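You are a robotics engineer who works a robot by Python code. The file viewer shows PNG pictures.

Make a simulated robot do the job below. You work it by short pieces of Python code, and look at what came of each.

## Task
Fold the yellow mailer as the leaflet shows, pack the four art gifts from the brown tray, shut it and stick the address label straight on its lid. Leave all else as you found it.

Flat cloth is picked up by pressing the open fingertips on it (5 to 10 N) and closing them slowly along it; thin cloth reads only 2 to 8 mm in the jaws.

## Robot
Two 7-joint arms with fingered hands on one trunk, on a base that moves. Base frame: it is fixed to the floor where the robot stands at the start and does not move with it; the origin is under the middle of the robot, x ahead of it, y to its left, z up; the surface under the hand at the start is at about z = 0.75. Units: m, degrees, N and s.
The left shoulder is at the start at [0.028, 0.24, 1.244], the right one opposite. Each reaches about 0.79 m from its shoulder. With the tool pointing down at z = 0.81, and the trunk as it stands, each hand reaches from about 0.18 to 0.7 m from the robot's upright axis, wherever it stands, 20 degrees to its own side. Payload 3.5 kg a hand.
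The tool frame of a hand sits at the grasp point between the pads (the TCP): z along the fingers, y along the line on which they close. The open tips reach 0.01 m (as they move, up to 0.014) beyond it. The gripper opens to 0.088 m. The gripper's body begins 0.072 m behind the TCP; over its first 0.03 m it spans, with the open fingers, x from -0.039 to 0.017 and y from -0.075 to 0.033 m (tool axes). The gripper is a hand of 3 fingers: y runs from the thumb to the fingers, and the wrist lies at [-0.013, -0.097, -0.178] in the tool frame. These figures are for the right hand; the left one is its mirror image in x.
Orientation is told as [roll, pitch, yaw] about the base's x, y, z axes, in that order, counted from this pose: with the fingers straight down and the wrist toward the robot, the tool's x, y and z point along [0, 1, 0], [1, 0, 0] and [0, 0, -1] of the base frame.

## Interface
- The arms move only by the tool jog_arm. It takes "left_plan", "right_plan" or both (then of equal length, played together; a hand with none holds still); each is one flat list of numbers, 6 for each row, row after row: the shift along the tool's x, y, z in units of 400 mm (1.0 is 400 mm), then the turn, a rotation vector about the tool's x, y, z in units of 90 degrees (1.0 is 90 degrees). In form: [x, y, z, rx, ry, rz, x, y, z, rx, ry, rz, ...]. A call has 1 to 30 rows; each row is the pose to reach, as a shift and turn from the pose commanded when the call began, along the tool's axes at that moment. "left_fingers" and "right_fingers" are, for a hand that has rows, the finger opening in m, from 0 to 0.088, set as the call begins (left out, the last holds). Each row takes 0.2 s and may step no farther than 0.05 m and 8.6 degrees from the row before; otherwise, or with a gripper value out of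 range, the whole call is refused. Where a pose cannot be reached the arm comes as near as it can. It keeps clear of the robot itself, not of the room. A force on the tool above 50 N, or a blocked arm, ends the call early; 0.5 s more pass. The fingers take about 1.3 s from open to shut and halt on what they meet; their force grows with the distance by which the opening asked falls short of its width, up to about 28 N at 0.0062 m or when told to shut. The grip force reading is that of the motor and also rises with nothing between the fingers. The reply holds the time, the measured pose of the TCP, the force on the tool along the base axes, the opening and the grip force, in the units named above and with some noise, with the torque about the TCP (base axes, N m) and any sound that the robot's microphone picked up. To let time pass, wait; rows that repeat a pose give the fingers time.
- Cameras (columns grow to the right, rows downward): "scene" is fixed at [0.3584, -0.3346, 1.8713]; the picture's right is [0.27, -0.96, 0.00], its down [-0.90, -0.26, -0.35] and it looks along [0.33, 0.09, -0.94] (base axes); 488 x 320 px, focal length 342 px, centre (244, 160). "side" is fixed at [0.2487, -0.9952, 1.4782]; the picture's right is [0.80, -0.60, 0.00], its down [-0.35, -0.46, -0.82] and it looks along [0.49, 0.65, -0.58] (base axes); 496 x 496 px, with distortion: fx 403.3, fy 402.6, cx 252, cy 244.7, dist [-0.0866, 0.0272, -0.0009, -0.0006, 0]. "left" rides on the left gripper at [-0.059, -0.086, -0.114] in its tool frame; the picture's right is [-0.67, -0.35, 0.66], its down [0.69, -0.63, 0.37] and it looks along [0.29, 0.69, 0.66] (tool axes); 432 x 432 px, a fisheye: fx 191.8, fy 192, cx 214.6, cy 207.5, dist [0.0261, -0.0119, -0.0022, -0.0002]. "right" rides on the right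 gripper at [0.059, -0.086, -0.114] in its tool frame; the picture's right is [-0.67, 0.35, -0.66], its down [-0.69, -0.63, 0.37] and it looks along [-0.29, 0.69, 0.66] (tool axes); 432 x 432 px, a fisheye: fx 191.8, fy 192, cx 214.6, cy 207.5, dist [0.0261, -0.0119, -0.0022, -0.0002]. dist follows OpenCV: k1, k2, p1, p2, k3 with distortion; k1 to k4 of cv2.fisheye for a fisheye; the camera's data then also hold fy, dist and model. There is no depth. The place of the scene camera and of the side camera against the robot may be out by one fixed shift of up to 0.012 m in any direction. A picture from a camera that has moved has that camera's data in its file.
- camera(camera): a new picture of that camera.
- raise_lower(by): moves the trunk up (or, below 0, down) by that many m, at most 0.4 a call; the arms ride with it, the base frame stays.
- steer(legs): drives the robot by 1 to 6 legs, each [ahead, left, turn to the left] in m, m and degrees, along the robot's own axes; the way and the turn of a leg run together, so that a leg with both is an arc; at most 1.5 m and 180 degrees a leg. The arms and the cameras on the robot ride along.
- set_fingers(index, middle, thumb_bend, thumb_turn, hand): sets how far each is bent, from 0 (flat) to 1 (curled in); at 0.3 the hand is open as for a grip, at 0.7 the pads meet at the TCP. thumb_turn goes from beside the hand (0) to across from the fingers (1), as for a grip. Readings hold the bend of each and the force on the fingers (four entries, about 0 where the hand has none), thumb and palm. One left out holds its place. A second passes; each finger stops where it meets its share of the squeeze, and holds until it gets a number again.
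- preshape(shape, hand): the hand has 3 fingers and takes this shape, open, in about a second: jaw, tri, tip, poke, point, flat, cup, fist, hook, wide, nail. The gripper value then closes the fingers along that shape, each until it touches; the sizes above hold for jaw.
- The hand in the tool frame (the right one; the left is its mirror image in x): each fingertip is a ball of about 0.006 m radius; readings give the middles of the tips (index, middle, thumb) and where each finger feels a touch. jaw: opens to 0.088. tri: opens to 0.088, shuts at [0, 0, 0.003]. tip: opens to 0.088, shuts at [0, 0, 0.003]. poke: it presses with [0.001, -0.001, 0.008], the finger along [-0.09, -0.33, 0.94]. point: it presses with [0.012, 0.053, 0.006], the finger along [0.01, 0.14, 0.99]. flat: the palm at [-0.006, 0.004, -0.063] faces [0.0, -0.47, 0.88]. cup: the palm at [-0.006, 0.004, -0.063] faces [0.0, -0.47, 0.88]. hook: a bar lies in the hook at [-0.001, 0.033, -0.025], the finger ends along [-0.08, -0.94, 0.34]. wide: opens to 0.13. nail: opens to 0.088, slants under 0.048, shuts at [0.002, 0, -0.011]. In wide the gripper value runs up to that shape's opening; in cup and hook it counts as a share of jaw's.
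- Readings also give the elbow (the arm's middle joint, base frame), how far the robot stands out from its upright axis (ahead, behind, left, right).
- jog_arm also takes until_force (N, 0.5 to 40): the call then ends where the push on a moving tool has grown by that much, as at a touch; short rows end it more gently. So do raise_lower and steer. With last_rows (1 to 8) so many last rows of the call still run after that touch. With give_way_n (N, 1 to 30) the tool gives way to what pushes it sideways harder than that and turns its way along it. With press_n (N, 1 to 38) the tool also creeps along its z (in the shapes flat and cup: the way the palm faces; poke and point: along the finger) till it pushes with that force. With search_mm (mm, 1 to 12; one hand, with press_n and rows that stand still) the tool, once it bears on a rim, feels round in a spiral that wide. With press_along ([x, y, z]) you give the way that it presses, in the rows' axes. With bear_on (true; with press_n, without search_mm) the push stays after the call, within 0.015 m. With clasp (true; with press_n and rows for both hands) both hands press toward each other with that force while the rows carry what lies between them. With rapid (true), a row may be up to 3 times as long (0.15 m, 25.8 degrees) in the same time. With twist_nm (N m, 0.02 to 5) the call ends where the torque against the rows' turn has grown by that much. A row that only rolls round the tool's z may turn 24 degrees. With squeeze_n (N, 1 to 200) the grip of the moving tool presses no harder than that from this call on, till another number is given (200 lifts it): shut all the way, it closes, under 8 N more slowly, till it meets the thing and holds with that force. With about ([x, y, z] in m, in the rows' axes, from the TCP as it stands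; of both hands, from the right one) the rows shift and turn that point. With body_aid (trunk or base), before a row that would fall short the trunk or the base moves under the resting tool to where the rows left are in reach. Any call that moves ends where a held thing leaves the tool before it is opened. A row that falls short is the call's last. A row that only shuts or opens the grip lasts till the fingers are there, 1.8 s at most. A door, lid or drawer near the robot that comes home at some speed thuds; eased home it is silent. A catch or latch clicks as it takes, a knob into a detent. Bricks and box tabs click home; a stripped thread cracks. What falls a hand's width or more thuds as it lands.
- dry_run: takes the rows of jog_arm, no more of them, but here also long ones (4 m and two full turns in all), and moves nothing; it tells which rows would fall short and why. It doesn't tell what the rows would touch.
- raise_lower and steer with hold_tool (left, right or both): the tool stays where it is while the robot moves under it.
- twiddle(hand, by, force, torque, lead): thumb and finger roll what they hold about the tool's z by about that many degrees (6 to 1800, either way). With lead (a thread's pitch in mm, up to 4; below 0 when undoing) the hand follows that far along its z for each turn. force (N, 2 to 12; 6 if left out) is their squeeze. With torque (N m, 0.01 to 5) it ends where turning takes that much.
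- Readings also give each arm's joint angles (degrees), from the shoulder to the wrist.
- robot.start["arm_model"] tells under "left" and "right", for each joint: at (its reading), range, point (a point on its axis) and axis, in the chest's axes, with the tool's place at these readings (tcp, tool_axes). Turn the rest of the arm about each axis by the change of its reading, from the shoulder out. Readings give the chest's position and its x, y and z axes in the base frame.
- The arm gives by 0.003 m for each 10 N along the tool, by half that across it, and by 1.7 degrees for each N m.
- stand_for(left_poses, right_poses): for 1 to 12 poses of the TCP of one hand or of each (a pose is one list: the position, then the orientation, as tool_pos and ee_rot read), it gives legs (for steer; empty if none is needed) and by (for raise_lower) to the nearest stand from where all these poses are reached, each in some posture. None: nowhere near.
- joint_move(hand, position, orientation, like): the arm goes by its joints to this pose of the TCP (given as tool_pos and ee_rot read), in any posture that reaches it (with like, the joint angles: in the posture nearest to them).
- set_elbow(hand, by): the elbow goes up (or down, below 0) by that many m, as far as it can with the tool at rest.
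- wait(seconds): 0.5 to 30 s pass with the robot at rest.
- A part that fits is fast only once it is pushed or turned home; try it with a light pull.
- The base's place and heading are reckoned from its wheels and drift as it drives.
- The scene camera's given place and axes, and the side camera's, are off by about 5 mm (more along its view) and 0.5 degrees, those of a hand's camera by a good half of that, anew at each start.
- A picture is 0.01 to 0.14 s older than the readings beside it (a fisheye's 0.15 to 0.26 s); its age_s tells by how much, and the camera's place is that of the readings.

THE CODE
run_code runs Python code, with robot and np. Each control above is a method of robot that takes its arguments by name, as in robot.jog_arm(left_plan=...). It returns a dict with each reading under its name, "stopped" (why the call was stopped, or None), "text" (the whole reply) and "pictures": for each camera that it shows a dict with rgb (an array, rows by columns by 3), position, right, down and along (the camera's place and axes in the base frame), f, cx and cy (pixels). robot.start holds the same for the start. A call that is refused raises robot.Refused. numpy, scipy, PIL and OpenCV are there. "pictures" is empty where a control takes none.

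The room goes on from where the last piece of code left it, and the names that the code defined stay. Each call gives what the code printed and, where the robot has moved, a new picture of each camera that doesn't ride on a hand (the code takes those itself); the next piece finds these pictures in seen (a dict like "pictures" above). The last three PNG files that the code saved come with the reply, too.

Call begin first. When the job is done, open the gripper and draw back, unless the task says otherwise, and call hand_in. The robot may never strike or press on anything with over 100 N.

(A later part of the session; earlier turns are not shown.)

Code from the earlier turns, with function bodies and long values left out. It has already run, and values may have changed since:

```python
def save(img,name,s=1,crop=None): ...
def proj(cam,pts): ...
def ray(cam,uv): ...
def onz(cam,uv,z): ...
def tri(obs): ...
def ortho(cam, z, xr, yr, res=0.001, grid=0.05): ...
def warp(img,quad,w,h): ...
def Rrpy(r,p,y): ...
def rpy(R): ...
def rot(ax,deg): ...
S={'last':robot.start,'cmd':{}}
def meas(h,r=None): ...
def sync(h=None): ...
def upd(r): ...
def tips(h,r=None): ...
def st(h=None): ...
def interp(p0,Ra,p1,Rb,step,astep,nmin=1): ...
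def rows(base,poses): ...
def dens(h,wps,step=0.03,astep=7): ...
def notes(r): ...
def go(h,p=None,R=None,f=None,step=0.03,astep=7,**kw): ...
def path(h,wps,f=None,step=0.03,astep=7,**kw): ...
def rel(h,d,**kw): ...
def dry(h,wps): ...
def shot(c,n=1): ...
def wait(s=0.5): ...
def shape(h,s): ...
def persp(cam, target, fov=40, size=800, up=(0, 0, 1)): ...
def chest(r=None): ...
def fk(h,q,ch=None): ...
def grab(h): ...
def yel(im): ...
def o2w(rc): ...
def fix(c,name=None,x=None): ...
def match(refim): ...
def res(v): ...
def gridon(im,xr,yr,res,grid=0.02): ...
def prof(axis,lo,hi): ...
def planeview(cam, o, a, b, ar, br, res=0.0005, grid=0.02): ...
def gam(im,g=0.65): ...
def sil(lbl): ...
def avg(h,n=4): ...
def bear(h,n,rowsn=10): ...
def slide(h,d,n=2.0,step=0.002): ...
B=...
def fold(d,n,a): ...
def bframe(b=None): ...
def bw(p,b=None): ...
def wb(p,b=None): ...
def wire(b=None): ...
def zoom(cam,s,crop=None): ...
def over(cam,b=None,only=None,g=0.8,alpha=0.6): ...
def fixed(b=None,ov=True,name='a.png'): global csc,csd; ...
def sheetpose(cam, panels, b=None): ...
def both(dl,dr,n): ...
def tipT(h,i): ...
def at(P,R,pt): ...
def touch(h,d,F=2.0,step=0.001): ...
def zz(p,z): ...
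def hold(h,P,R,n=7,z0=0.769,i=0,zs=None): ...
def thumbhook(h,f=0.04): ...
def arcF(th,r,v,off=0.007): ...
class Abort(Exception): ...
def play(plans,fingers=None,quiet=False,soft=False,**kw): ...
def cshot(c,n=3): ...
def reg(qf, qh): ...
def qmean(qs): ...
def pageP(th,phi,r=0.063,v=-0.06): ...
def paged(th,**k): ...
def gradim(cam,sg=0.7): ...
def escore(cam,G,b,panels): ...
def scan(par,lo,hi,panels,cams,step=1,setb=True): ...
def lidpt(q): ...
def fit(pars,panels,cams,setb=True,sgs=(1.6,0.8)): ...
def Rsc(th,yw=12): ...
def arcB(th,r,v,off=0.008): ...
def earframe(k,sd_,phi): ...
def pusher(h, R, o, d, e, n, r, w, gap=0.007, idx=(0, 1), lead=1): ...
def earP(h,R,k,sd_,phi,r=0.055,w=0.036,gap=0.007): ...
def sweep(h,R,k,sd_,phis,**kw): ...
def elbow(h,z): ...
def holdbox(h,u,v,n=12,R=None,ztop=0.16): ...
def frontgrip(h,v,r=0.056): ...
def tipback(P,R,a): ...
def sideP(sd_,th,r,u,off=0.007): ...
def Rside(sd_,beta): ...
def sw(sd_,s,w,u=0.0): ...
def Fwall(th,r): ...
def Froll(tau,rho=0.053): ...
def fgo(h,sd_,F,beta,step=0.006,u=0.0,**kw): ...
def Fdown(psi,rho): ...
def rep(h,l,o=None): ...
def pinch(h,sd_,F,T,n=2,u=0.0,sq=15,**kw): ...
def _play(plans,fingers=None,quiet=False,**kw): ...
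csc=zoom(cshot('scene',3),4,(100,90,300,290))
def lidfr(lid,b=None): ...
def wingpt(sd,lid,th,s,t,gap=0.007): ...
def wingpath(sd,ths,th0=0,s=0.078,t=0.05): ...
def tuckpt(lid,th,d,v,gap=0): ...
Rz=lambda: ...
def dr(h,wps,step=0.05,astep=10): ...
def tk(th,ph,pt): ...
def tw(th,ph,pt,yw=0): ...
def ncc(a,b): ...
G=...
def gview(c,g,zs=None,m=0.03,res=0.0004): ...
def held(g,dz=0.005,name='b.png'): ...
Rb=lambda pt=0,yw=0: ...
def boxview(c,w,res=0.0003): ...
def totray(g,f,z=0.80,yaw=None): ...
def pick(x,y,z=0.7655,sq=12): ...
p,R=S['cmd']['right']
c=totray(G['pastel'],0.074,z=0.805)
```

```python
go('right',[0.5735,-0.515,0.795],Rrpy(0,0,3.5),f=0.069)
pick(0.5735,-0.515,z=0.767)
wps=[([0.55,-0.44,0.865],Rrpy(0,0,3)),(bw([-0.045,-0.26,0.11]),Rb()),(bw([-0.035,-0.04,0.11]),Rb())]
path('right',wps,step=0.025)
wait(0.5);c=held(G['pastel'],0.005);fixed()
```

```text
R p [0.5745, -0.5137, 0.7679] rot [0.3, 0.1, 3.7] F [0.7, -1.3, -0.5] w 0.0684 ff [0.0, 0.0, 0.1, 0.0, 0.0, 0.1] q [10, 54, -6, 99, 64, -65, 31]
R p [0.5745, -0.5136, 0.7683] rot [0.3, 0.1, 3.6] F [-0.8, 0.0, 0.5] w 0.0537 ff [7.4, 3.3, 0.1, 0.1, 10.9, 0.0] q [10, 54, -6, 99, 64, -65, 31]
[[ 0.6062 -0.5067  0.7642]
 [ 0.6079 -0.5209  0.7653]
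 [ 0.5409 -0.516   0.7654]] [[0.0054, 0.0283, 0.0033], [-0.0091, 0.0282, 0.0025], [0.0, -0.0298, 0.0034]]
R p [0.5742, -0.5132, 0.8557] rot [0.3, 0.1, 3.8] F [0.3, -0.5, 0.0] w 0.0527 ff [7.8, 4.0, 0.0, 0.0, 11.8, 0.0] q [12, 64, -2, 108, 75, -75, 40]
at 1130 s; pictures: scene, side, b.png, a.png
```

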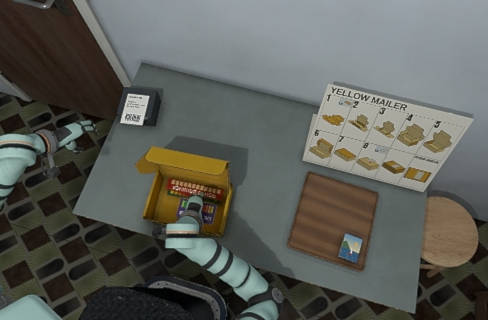

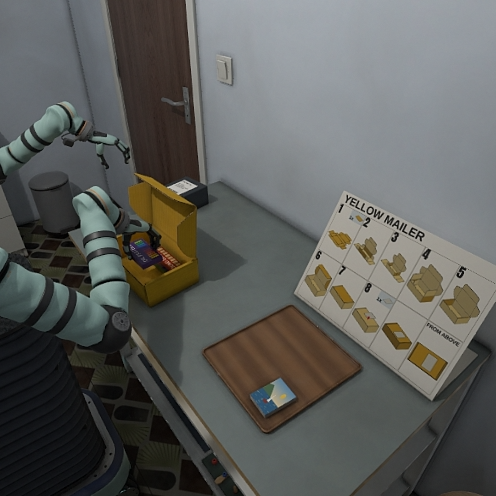

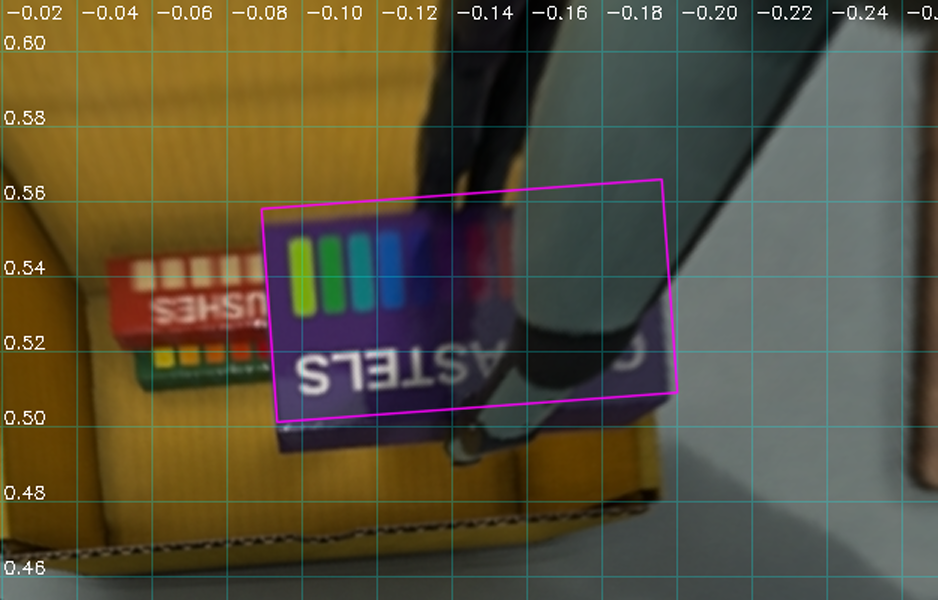

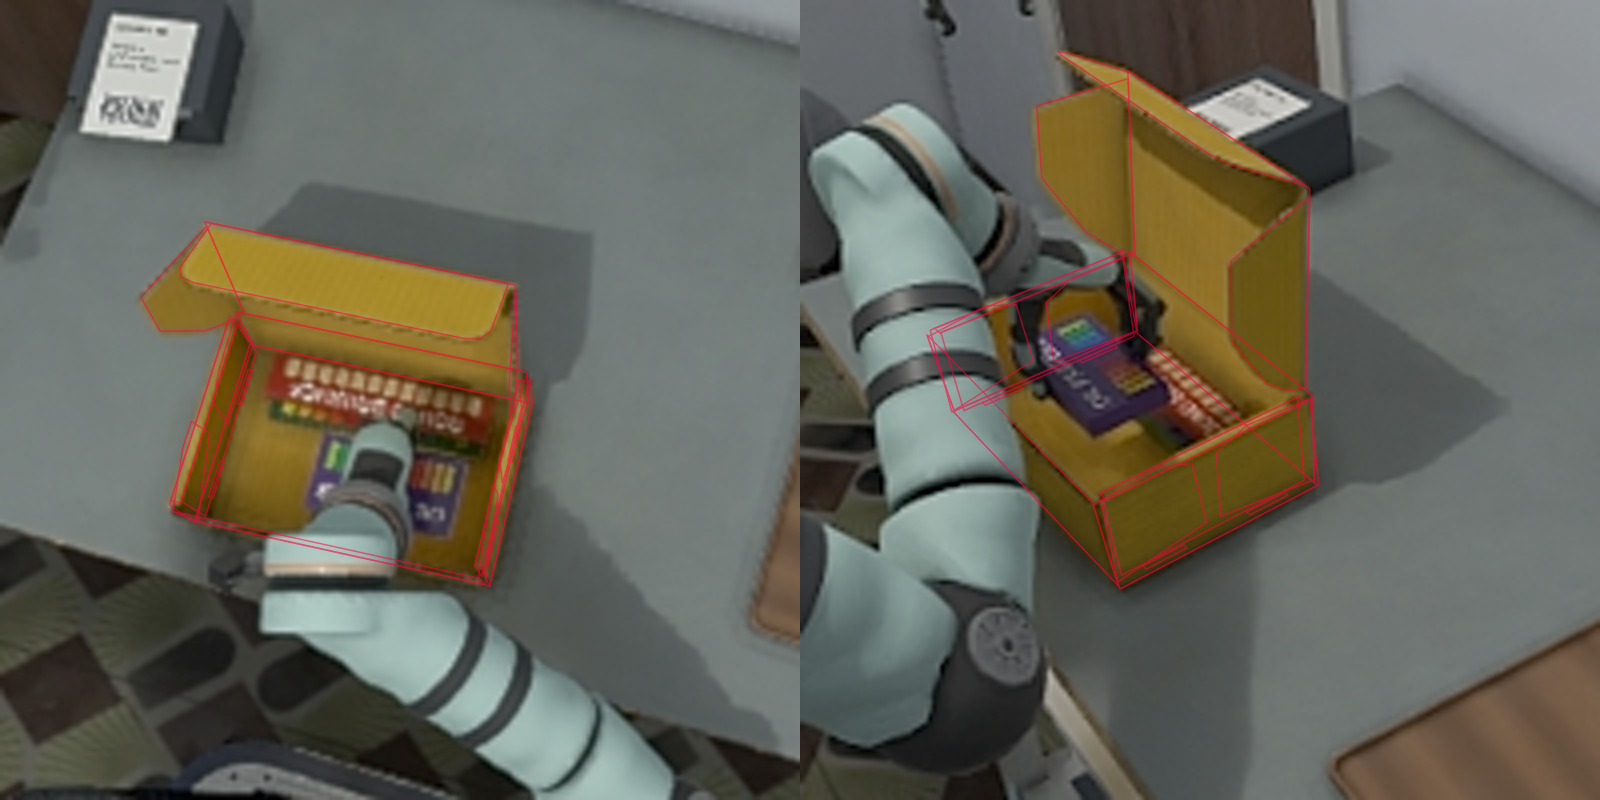

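```python
go('right',bw([-0.027,-0.04,0.06]),step=0.012);st('right')
r=touch('right',[0,0,-0.047],2.0,0.002);st('right');print(np.round(wb(tips('right')),4),S['last']['right_touch'])
c=cshot('right',2);save(over(persp(c,bw([0.0,-0.03,0.02]),110,800)),'c.png');fixed()
```

```text
R p [0.542, -0.1441, 0.8124] rot [0.1, -0.1, 4.2] F [-0.3, 0.0, -0.6] w 0.0532 ff [7.8, 3.6, 0.0, 0.1, 11.5, 0.0] q [41, 24, -49, 114, 47, -115, 98]
  >> stopped in row 24 (right hand): touch
R p [0.5426, -0.1454, 0.7669] rot [0.1, -0.1, 4.2] F [0.0, -0.1, -0.3] w 0.0529 ff [7.9, 3.3, 0.1, 0.1, 11.0, 0.1] q [39, 25, -53, 109, 39, -104, 95]
[[ 0.006  -0.0363  0.0118]
 [ 0.007  -0.0504  0.0117]
 [-0.0586 -0.0411  0.0121]] [[0.0048, 0.0287, 0.0031], [-0.0085, 0.0275, 0.0041], [0.0002, -0.0299, 0.0026]]
at 1137 s; pictures: scene, side, c.png, a.png
```

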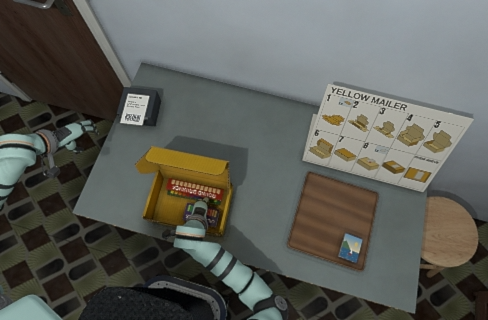

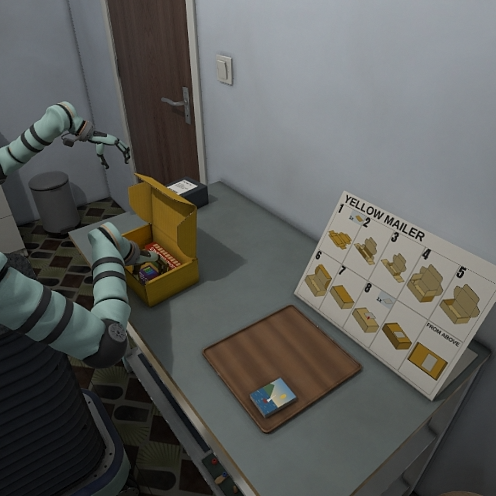

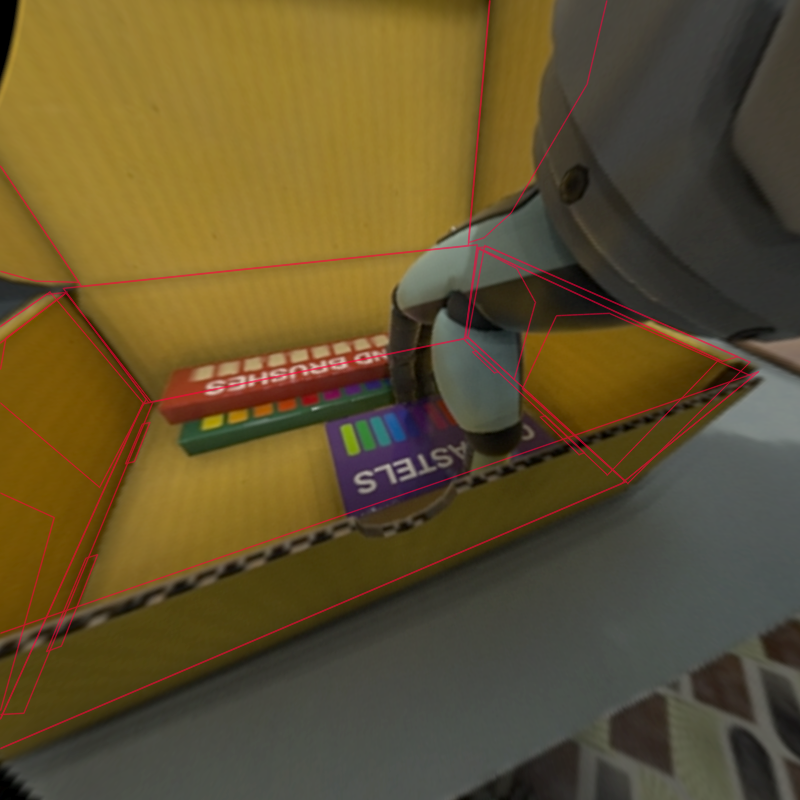

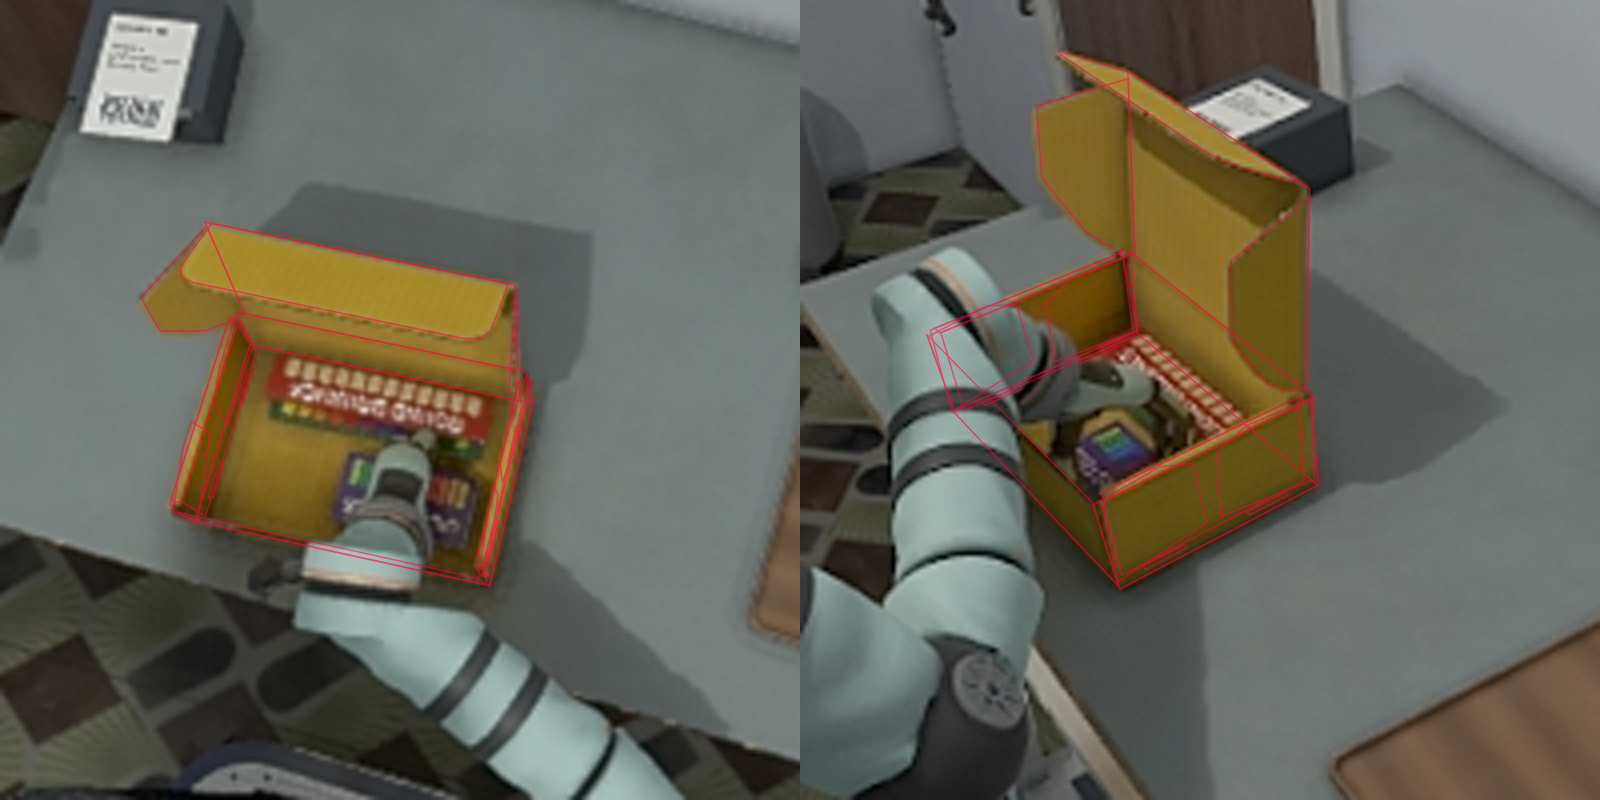

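```python
for f in [0.058,0.062]: go('right',f=f)
st('right')
rel('right',[0,0,0.025],step=0.006)
go('right',bw([-0.03,-0.04,0.11]),step=0.015);wait(0.5)
c=cshot('right',3);save(boxview(c,0.018),'c.png')
path('right',[(bw([-0.045,-0.26,0.11]),Rb()),([0.56,-0.46,0.86],Rrpy(0,0,0))],f=0.072)
g=G['canvas'];g.update(x=0.5755,y=-0.634,z=0.769)
for yw in [85,-95]:
    dr('right',[([g['x'],g['y'],0.84],Rrpy(0,0,yw/2)),([g['x'],g['y'],0.82],Rrpy(0,0,yw)),([g['x'],g['y'],0.763],Rrpy(0,0,yw))])
fixed()
```

```text
R p [0.5421, -0.1449, 0.7665] rot [0.1, -0.1, 4.2] F [-0.6, -0.6, 0.5] w 0.0616 ff [0.1, 1.2, 0.0, 0.0, 0.0, 0.0] q [39, 25, -53, 109, 39, -104, 95]
12 right hand would fall short: row 11, 12 (row 11: the arm is stretched; short by 0.024 m and 0.0 degrees; the last pose is in reach with the trunk moved by -0.1 m; with body_aid the robot looks for a place from which the rows are in reach)
12 every row is in reach
at 1145 s; pictures: scene, side, c.png, a.png
```

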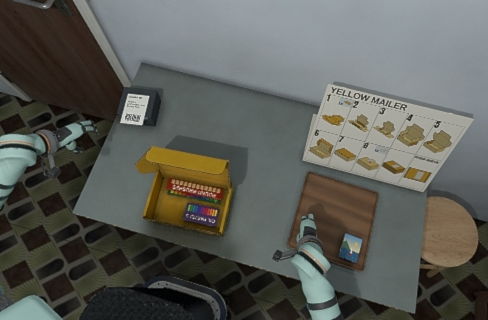

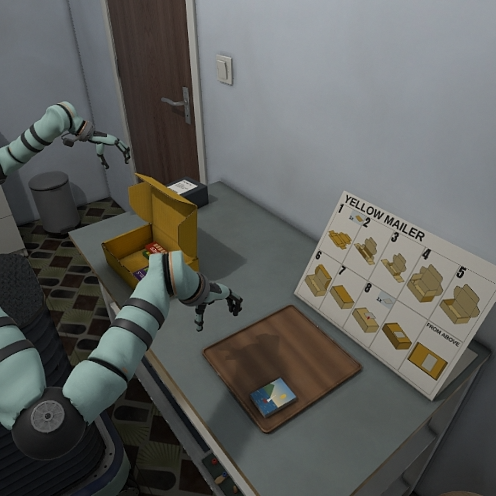

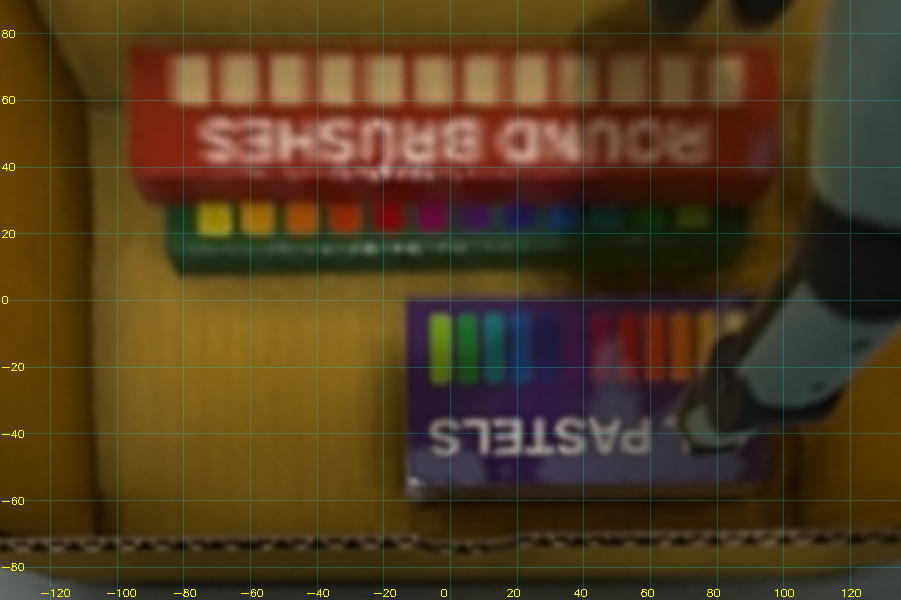

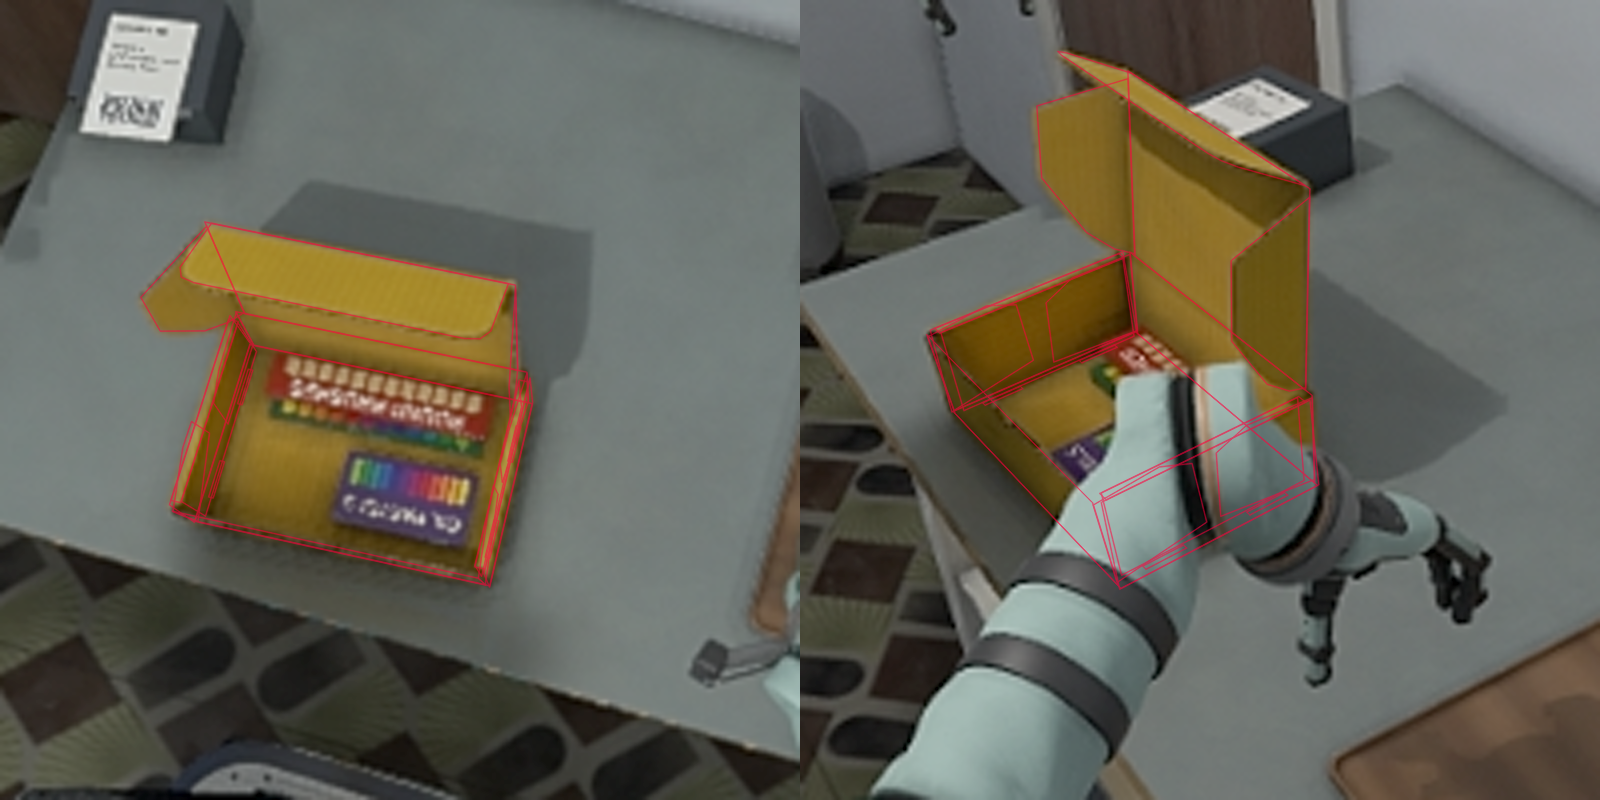

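```python
path('right',[([g['x']+0.02,g['y'],0.84],Rrpy(0,0,-47)),([g['x'],g['y'],0.82],Rrpy(0,0,-95)),([g['x'],g['y'],0.797],Rrpy(0,0,-95))])
wait(0.5);st('right');print(np.round(tips('right'),4))
c=cshot('right',3);save(c['rgb'],'a.png',2);save(gview(c,g),'b.png',1.5)
```

```text
R p [0.5745, -0.6318, 0.7954] rot [0.1, 0.3, -95.1] F [-0.8, 0.3, -0.8] w 0.0723 ff [0.1, 0.1, 0.1, 0.1, 0.0, 0.0] q [29, 41, 1, 81, 50, -131, 136]
[[ 0.5757 -0.6735  0.7921]
 [ 0.5627 -0.6732  0.7908]
 [ 0.5784 -0.5897  0.7933]]
at 1150 s; pictures: scene, side, a.png, b.png
```

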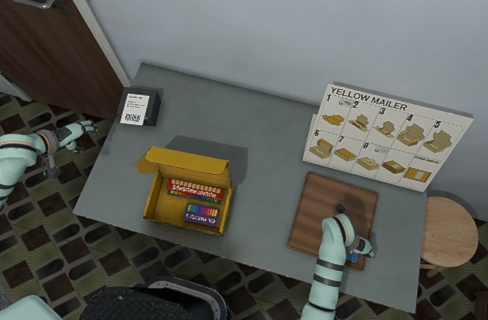

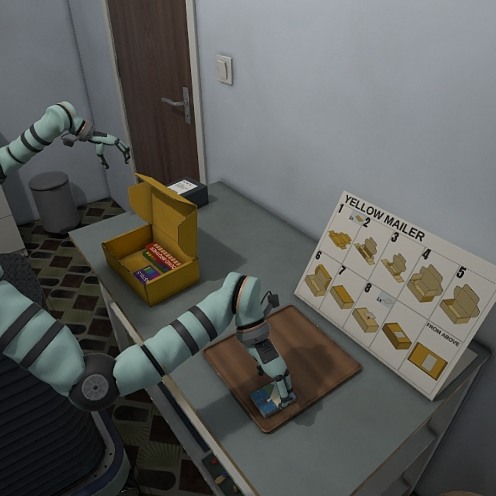

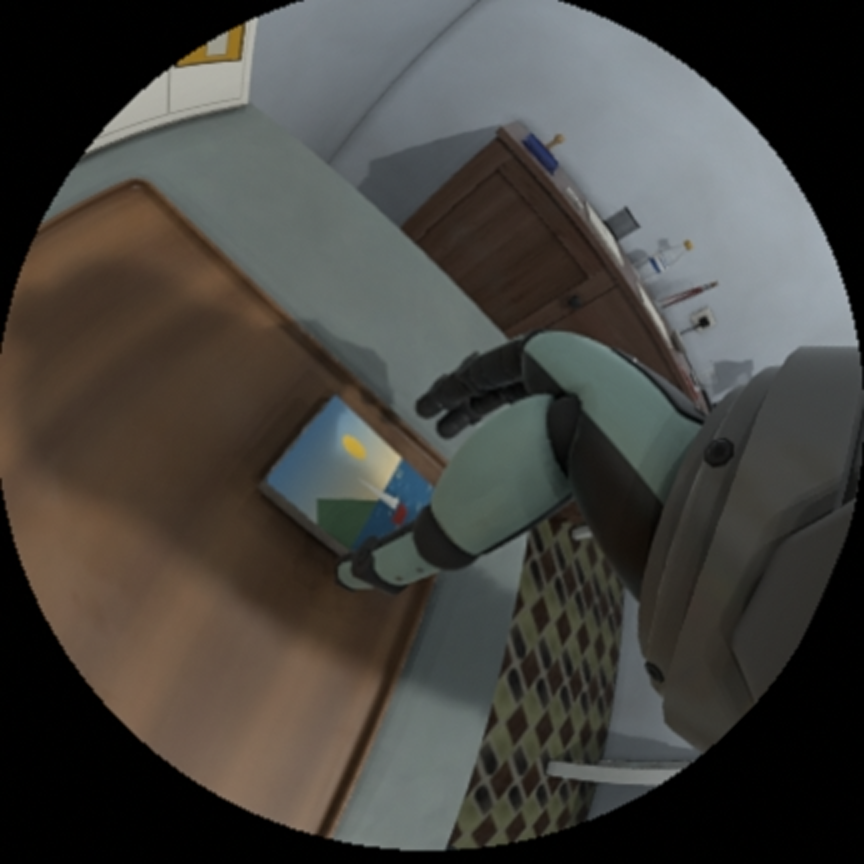

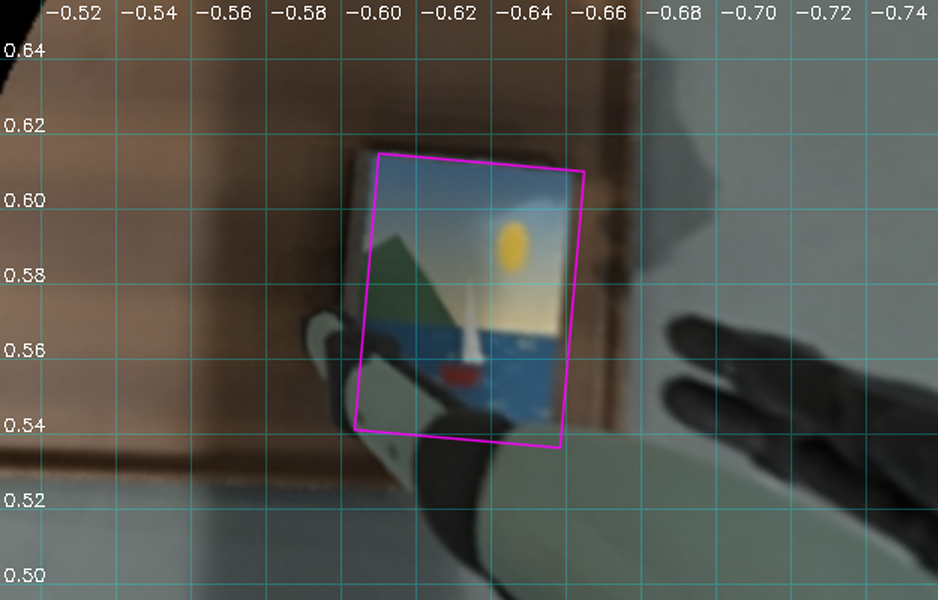

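```python
go('right',[0.5775,-0.633,0.79],f=0.068)
pick(0.5775,-0.633,z=0.7652,sq=8)
wps=[([0.59,-0.55,0.865],Rrpy(0,0,-45)),([0.55,-0.44,0.865],Rrpy(0,0,3)),(bw([-0.045,-0.26,0.11]),Rb()),(bw([-0.035,0.055,0.11]),Rb())]
dr('right',wps)
path('right',wps[:2],step=0.025);path('right',wps[2:],step=0.025)
wait(0.5);c=held(dict(G['canvas'],a=0.055,b=0.074),0.003);fixed();st('right')
```

```text
R p [0.5775, -0.6316, 0.7649] rot [0.1, 0.3, -95.1] F [0.3, -0.1, -0.2] w 0.0664 ff [0.0, 0.0, 0.0, 0.1, 0.1, 0.0] q [29, 42, -4, 76, 47, -123, 135]
R p [0.5776, -0.6316, 0.7648] rot [0.1, 0.3, -95.1] F [0.1, 0.2, -0.1] w 0.0505 ff [5.4, 2.3, 0.1, 0.0, 7.7, 0.0] q [29, 42, -4, 76, 47, -123, 135]
[[ 0.5796 -0.6617  0.7622]
 [ 0.5659 -0.6616  0.7613]
 [ 0.581  -0.5992  0.7628]] [[0.0047, 0.026, 0.0035], [-0.008, 0.0271, 0.0026], [-0.0003, -0.0291, 0.0019]]
R p [0.5768, -0.6324, 0.8552] rot [0.0, 0.3, -95.0] F [-0.4, 0.6, -0.7] w 0.0511 ff [5.6, 2.1, 0.0, 0.0, 7.9, 0.0] q [33, 39, 8, 86, 56, -147, 138]
19 every row is in reach
R p [0.5254, -0.0485, 0.8628] rot [0.0, 0.0, 4.4] F [0.1, -0.5, -0.1] w 0.051 ff [5.5, 2.2, 0.1, 0.1, 7.6, 0.0] q [52, 9, -52, 108, 57, -133, 114]
at 1167 s; pictures: scene, side, b.png, a.png
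```

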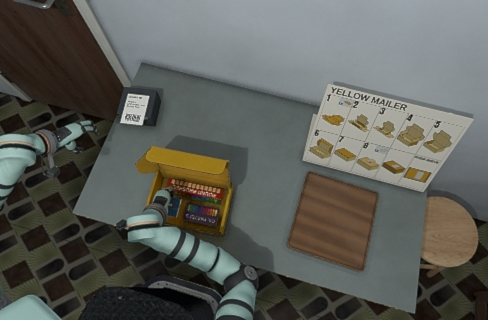

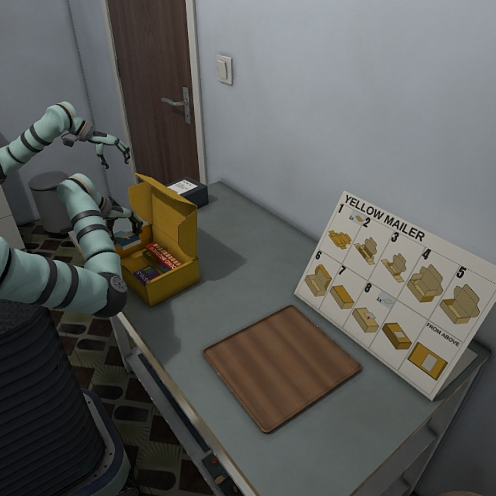

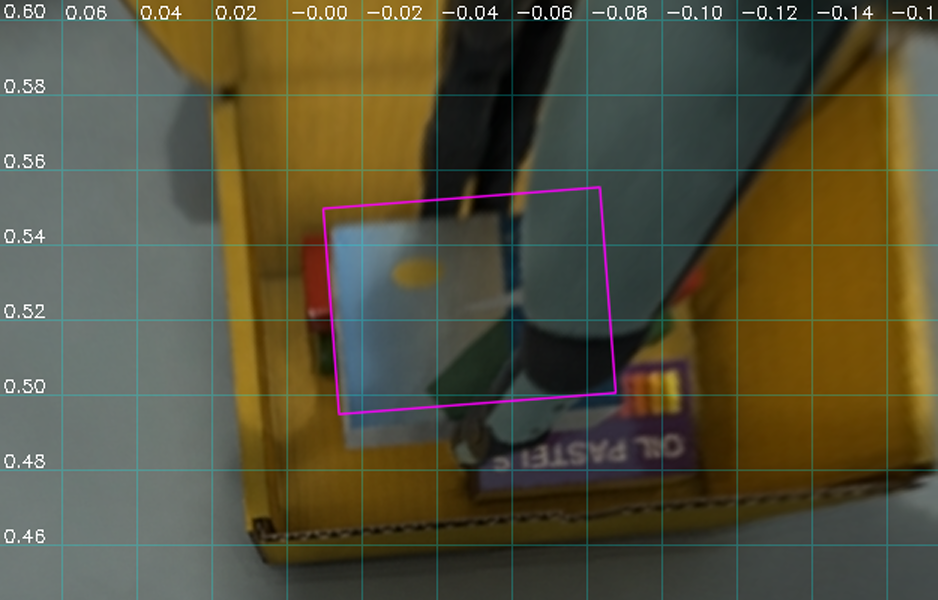

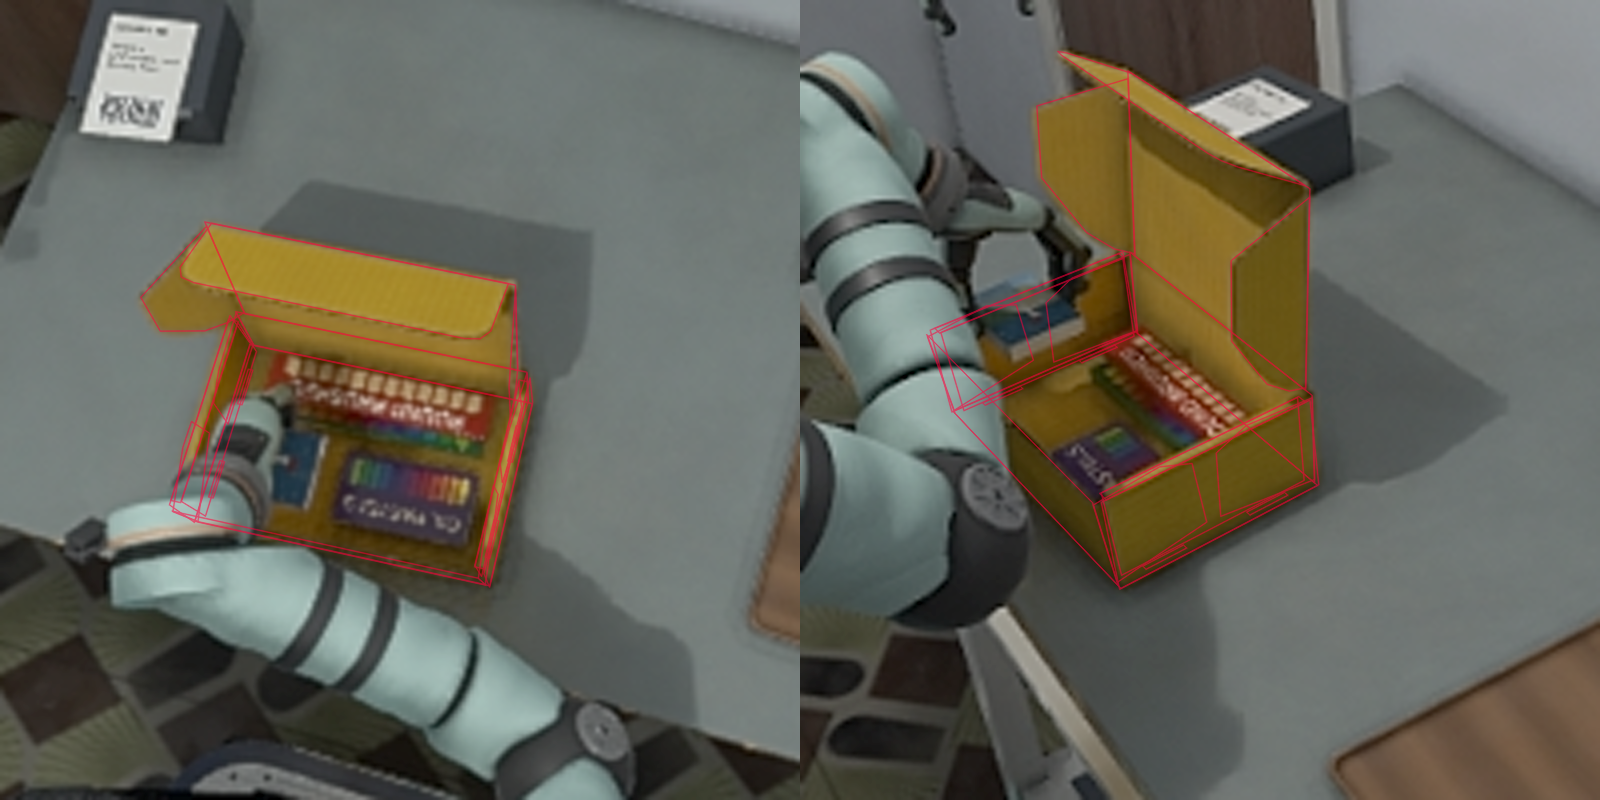

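```python
go('right',bw([-0.026,0.0595,0.06]),step=0.012);st('right')
r=touch('right',[0,0,-0.05],2.0,0.002);st('right');print(np.round(wb(tips('right')),4),S['last']['right_touch'])
if wb(meas('right')[0])[2]>0.0165: raise Abort('high')
for f in [0.056,0.060]: go('right',f=f)
st('right')
rel('right',[0,0,0.025],step=0.006)
go('right',bw([-0.03,0.05,0.11]),step=0.015)
go('right',bw([-0.03,-0.05,0.12]));wait(0.5)
c=cshot('right',3);save(boxview(c,0.016),'c.png')
path('right',[(bw([-0.05,-0.26,0.12]),Rb()),([0.57,-0.42,0.88],Rrpy(0,-10,20))],f=0.088)
fixed()
fit(['x','y','yaw'],['sL','sR','pL','pR','F'],[csc,csd])
fit(['Bk','lid','tuck','wL','wR'],['lid','wL','wR','tuck'],[csc,csd])
fit(['F'],['F'],[csc,csd])
save(np.hstack([over(csc),over(csd)]),'a.png')
```

```text
R p [0.5332, -0.0432, 0.8134] rot [0.0, 0.0, 4.4] F [0.0, 0.6, 0.1] w 0.051 ff [5.5, 2.2, 0.1, 0.1, 7.6, 0.0] q [53, 12, -59, 101, 49, -118, 110]
  >> stopped in row 25 (right hand): touch
R p [0.5339, -0.0436, 0.7653] rot [0.0, 0.0, 4.4] F [1.2, 1.0, 0.0] w 0.051 ff [5.5, 2.6, 0.0, 0.0, 7.6, 0.0] q [51, 12, -64, 96, 42, -107, 108]
[[ 0.0042  0.0656  0.0099]
 [ 0.005   0.051   0.0106]
 [-0.0597  0.0615  0.0115]] [[0.005, 0.0271, 0.0037], [-0.0091, 0.0275, 0.0028], [0.0002, -0.0289, 0.0022]]
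R p [0.5336, -0.0435, 0.7653] rot [0.0, 0.0, 4.4] F [-1.6, 0.2, 0.4] w 0.0597 ff [0.1, 1.2, 0.0, 0.0, 0.0, 0.0] q [51, 12, -64, 96, 42, -107, 108]
fit {'x': 0.5647, 'y': -0.1028, 'yaw': 4.7}
fit {'Bk': 86.7, 'lid': -4.9, 'tuck': 65.1, 'wL': 55.6, 'wR': 81.1}
fit {'F': 85.6}
at 1184 s; pictures: scene, side, c.png, a.png
```

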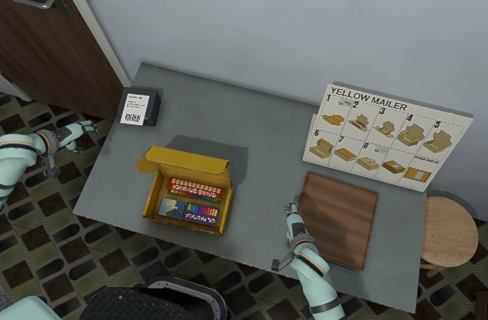

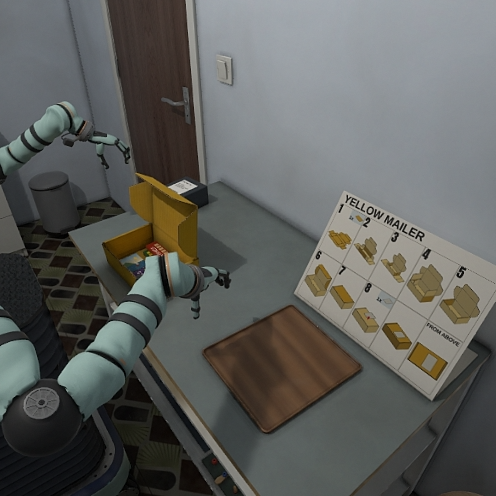

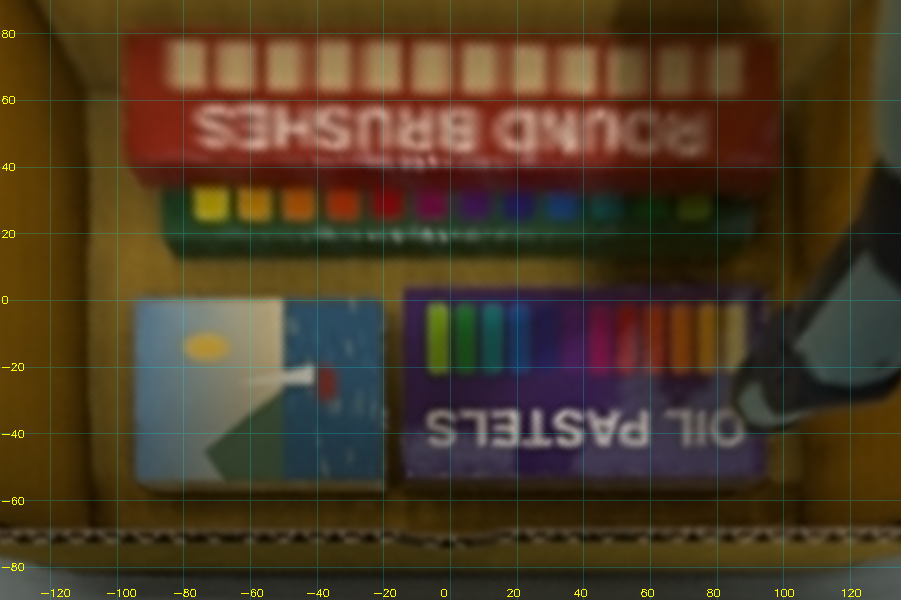

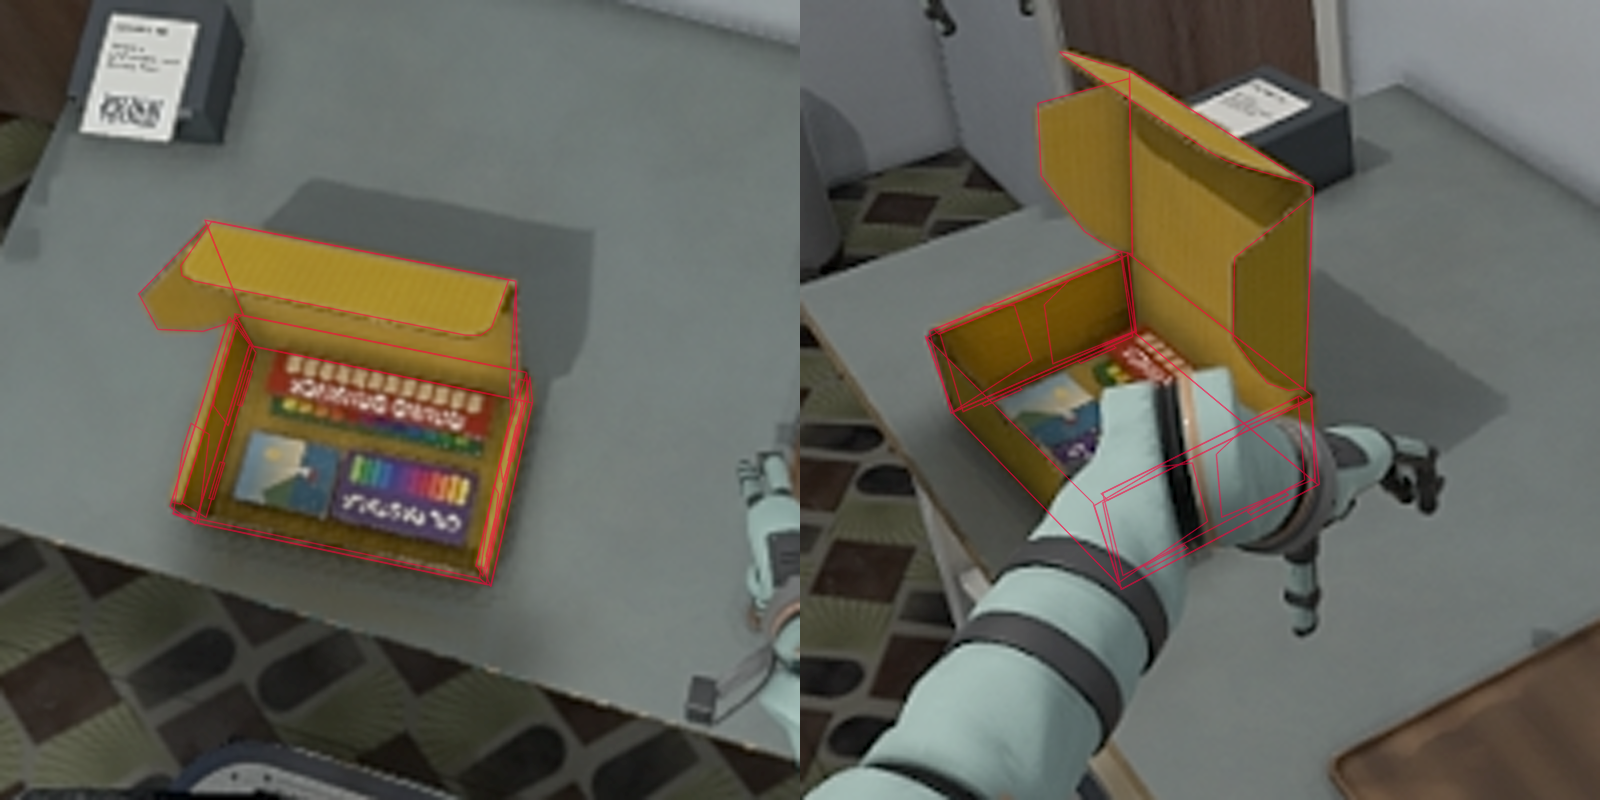

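```python
for h in ['left','right']:
    p,R=S['cmd'][h];play({h:[(p,R)]*3},{h:0.0},squeeze_n=14)
RC={'left':Rrpy(0,-55,B['yaw']-76),'right':Rrpy(0,-55,B['yaw']+80)}
PT={h:tipT(h,0) for h in RC};print(PT,S['last']['left_fingertips'],S['last']['right_fingertips'])
def clap(h,th,t,s=0.115,lid=None,Bk=None,gap=0.0072,R=None):
    b=dict(B);b['Bk']=B['Bk'] if Bk is None else Bk
    s2=1 if h=='left' else -1;V=np.array([0,1.,0]);org,d,n=lidfr(B['lid'] if lid is None else lid,b)
    e,nn=fold(V*s2,n,th);P=org+V*s2*.113+d*s+e*t-nn*gap
    R=RC[h] if R is None else R
    return (at(bw(P),R,PT[h]),R)
wl=[(clap('left',56,0.036,gap=0.07)[0],RC['left']),clap('left',56,0.036,gap=0.02)]
wr=[(clap('right',81,0.022,gap=0.08)[0],RC['right']),clap('right',81,0.022,gap=0.02)]
dr('left',wl+[clap('left',94,0.03),clap('left',94,0.03,lid=20,Bk=92),clap('left',94,0.03,lid=50,Bk=92)])
dr('right',wr+[clap('right',94,0.02),clap('right',94,0.02,lid=20,Bk=92),clap('right',94,0.02,lid=50,Bk=92)])
print(wb(wl[0][0]),wb(wr[0][0]),wb(S['cmd']['left'][0]))
```

```text
{'left': array([-0.003 ,  0.0026,  0.003 ]), 'right': array([0.0073, 0.0001, 0.0036])} [[-0.003, 0.0026, 0.003], [0.0094, 0.0011, 0.0024], [0.0019, -0.0034, 0.002]] [[0.0073, 0.0001, 0.0036], [-0.0078, 0.0006, 0.003], [-0.0005, -0.0013, 0.0006]]
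13 every row is in reach
15 every row is in reach
[0.10932075 0.1957208  0.18596631] [ 0.09570894 -0.19968489  0.19099876] [0.08000697 0.29824724 0.2176    ]
at 1192 s; pictures: scene, side
```

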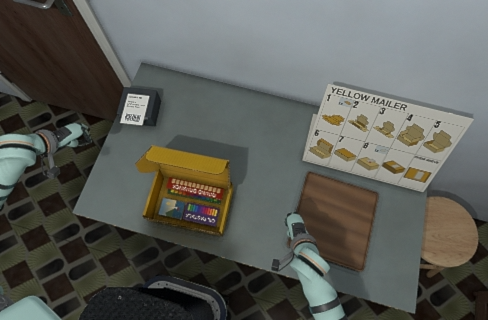

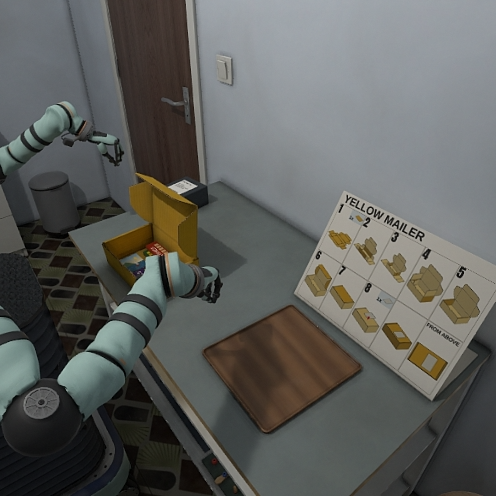

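```python
path('left',[(clap('left',56,0.036,gap=0.07)[0]+np.array([-0.02,0.02,0]),RC['left']),clap('left',56,0.036,gap=0.02)])
path('right',wr)
PT={h:tipT(h,0) for h in RC};print(PT)
st()
def look2(fitp=None,name='b.png',fb=True):
    global czl,czr
    fixed();cl=cshot('left',2);cr=cshot('right',2)
    czl=persp(cl,bw([0.02,0.1,0.12]),95,800);czr=persp(cr,bw([0.02,-0.1,0.12]),95,800)
    if fb: fit(['x','y','yaw'],['sL','sR','pL','pR','F'],[csc,csd,czl,czr])
    if fitp: fit(fitp,['lid','wL','wR','tuck'],[csc,csd,czl,czr])
    save(np.hstack([over(csc),over(csd)]),'a.png');save(np.hstack([over(czl),over(czr)]),name)
def inwing(h):
    s2=1 if h=='left' else -1;V=np.array([0,1.,0]);org,d,n=lidfr(B['lid']);e,nn=fold(V*s2,n,B['wL' if h=='left' else 'wR'])
    q=wb(tips(h))-(org+V*s2*.113);print(h,'s,t,gap',np.round(np.c_[q@d,q@e,-q@nn],4).tolist())
look2(['Bk','lid','wL','wR','tuck']);inwing('left');inwing('right')
```

```text
{'left': array([-0.003 ,  0.0026,  0.003 ]), 'right': array([0.0037, 0.002 , 0.0029])}
L p [0.6328, 0.0615, 0.9419] rot [-0.5, -54.8, -70.8] F [0.1, -0.4, -0.3] w 0.0 ff [0.0, 0.0, 0.0, 0.0, 0.0, 0.0] q [31, 23, 9, 85, 131, -87, -44]
R p [0.6656, -0.2356, 0.9427] rot [0.4, -55.3, 84.2] F [-0.1, 0.1, 0.3] w 0.0 ff [0.0, 0.0, 0.0, 0.1, 0.1, 0.1] q [47, 24, 1, 61, 144, -100, -50]
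fit {'x': 0.5652, 'y': -0.1022, 'yaw': 4.9}
fit {'Bk': 84.4, 'lid': -0.9, 'wL': 55.2, 'wR': 83.2, 'tuck': 62.9}
left s,t,gap [[0.1158, 0.038, 0.0221], [0.1162, 0.0308, 0.0323], [0.1119, 0.0376, 0.0288]]
right s,t,gap [[0.1169, 0.0152, 0.0227], [0.1169, 0.0044, 0.0268], [0.1156, 0.0114, 0.0282]]
at 1199 s; pictures: scene, side, a.png, b.png
```

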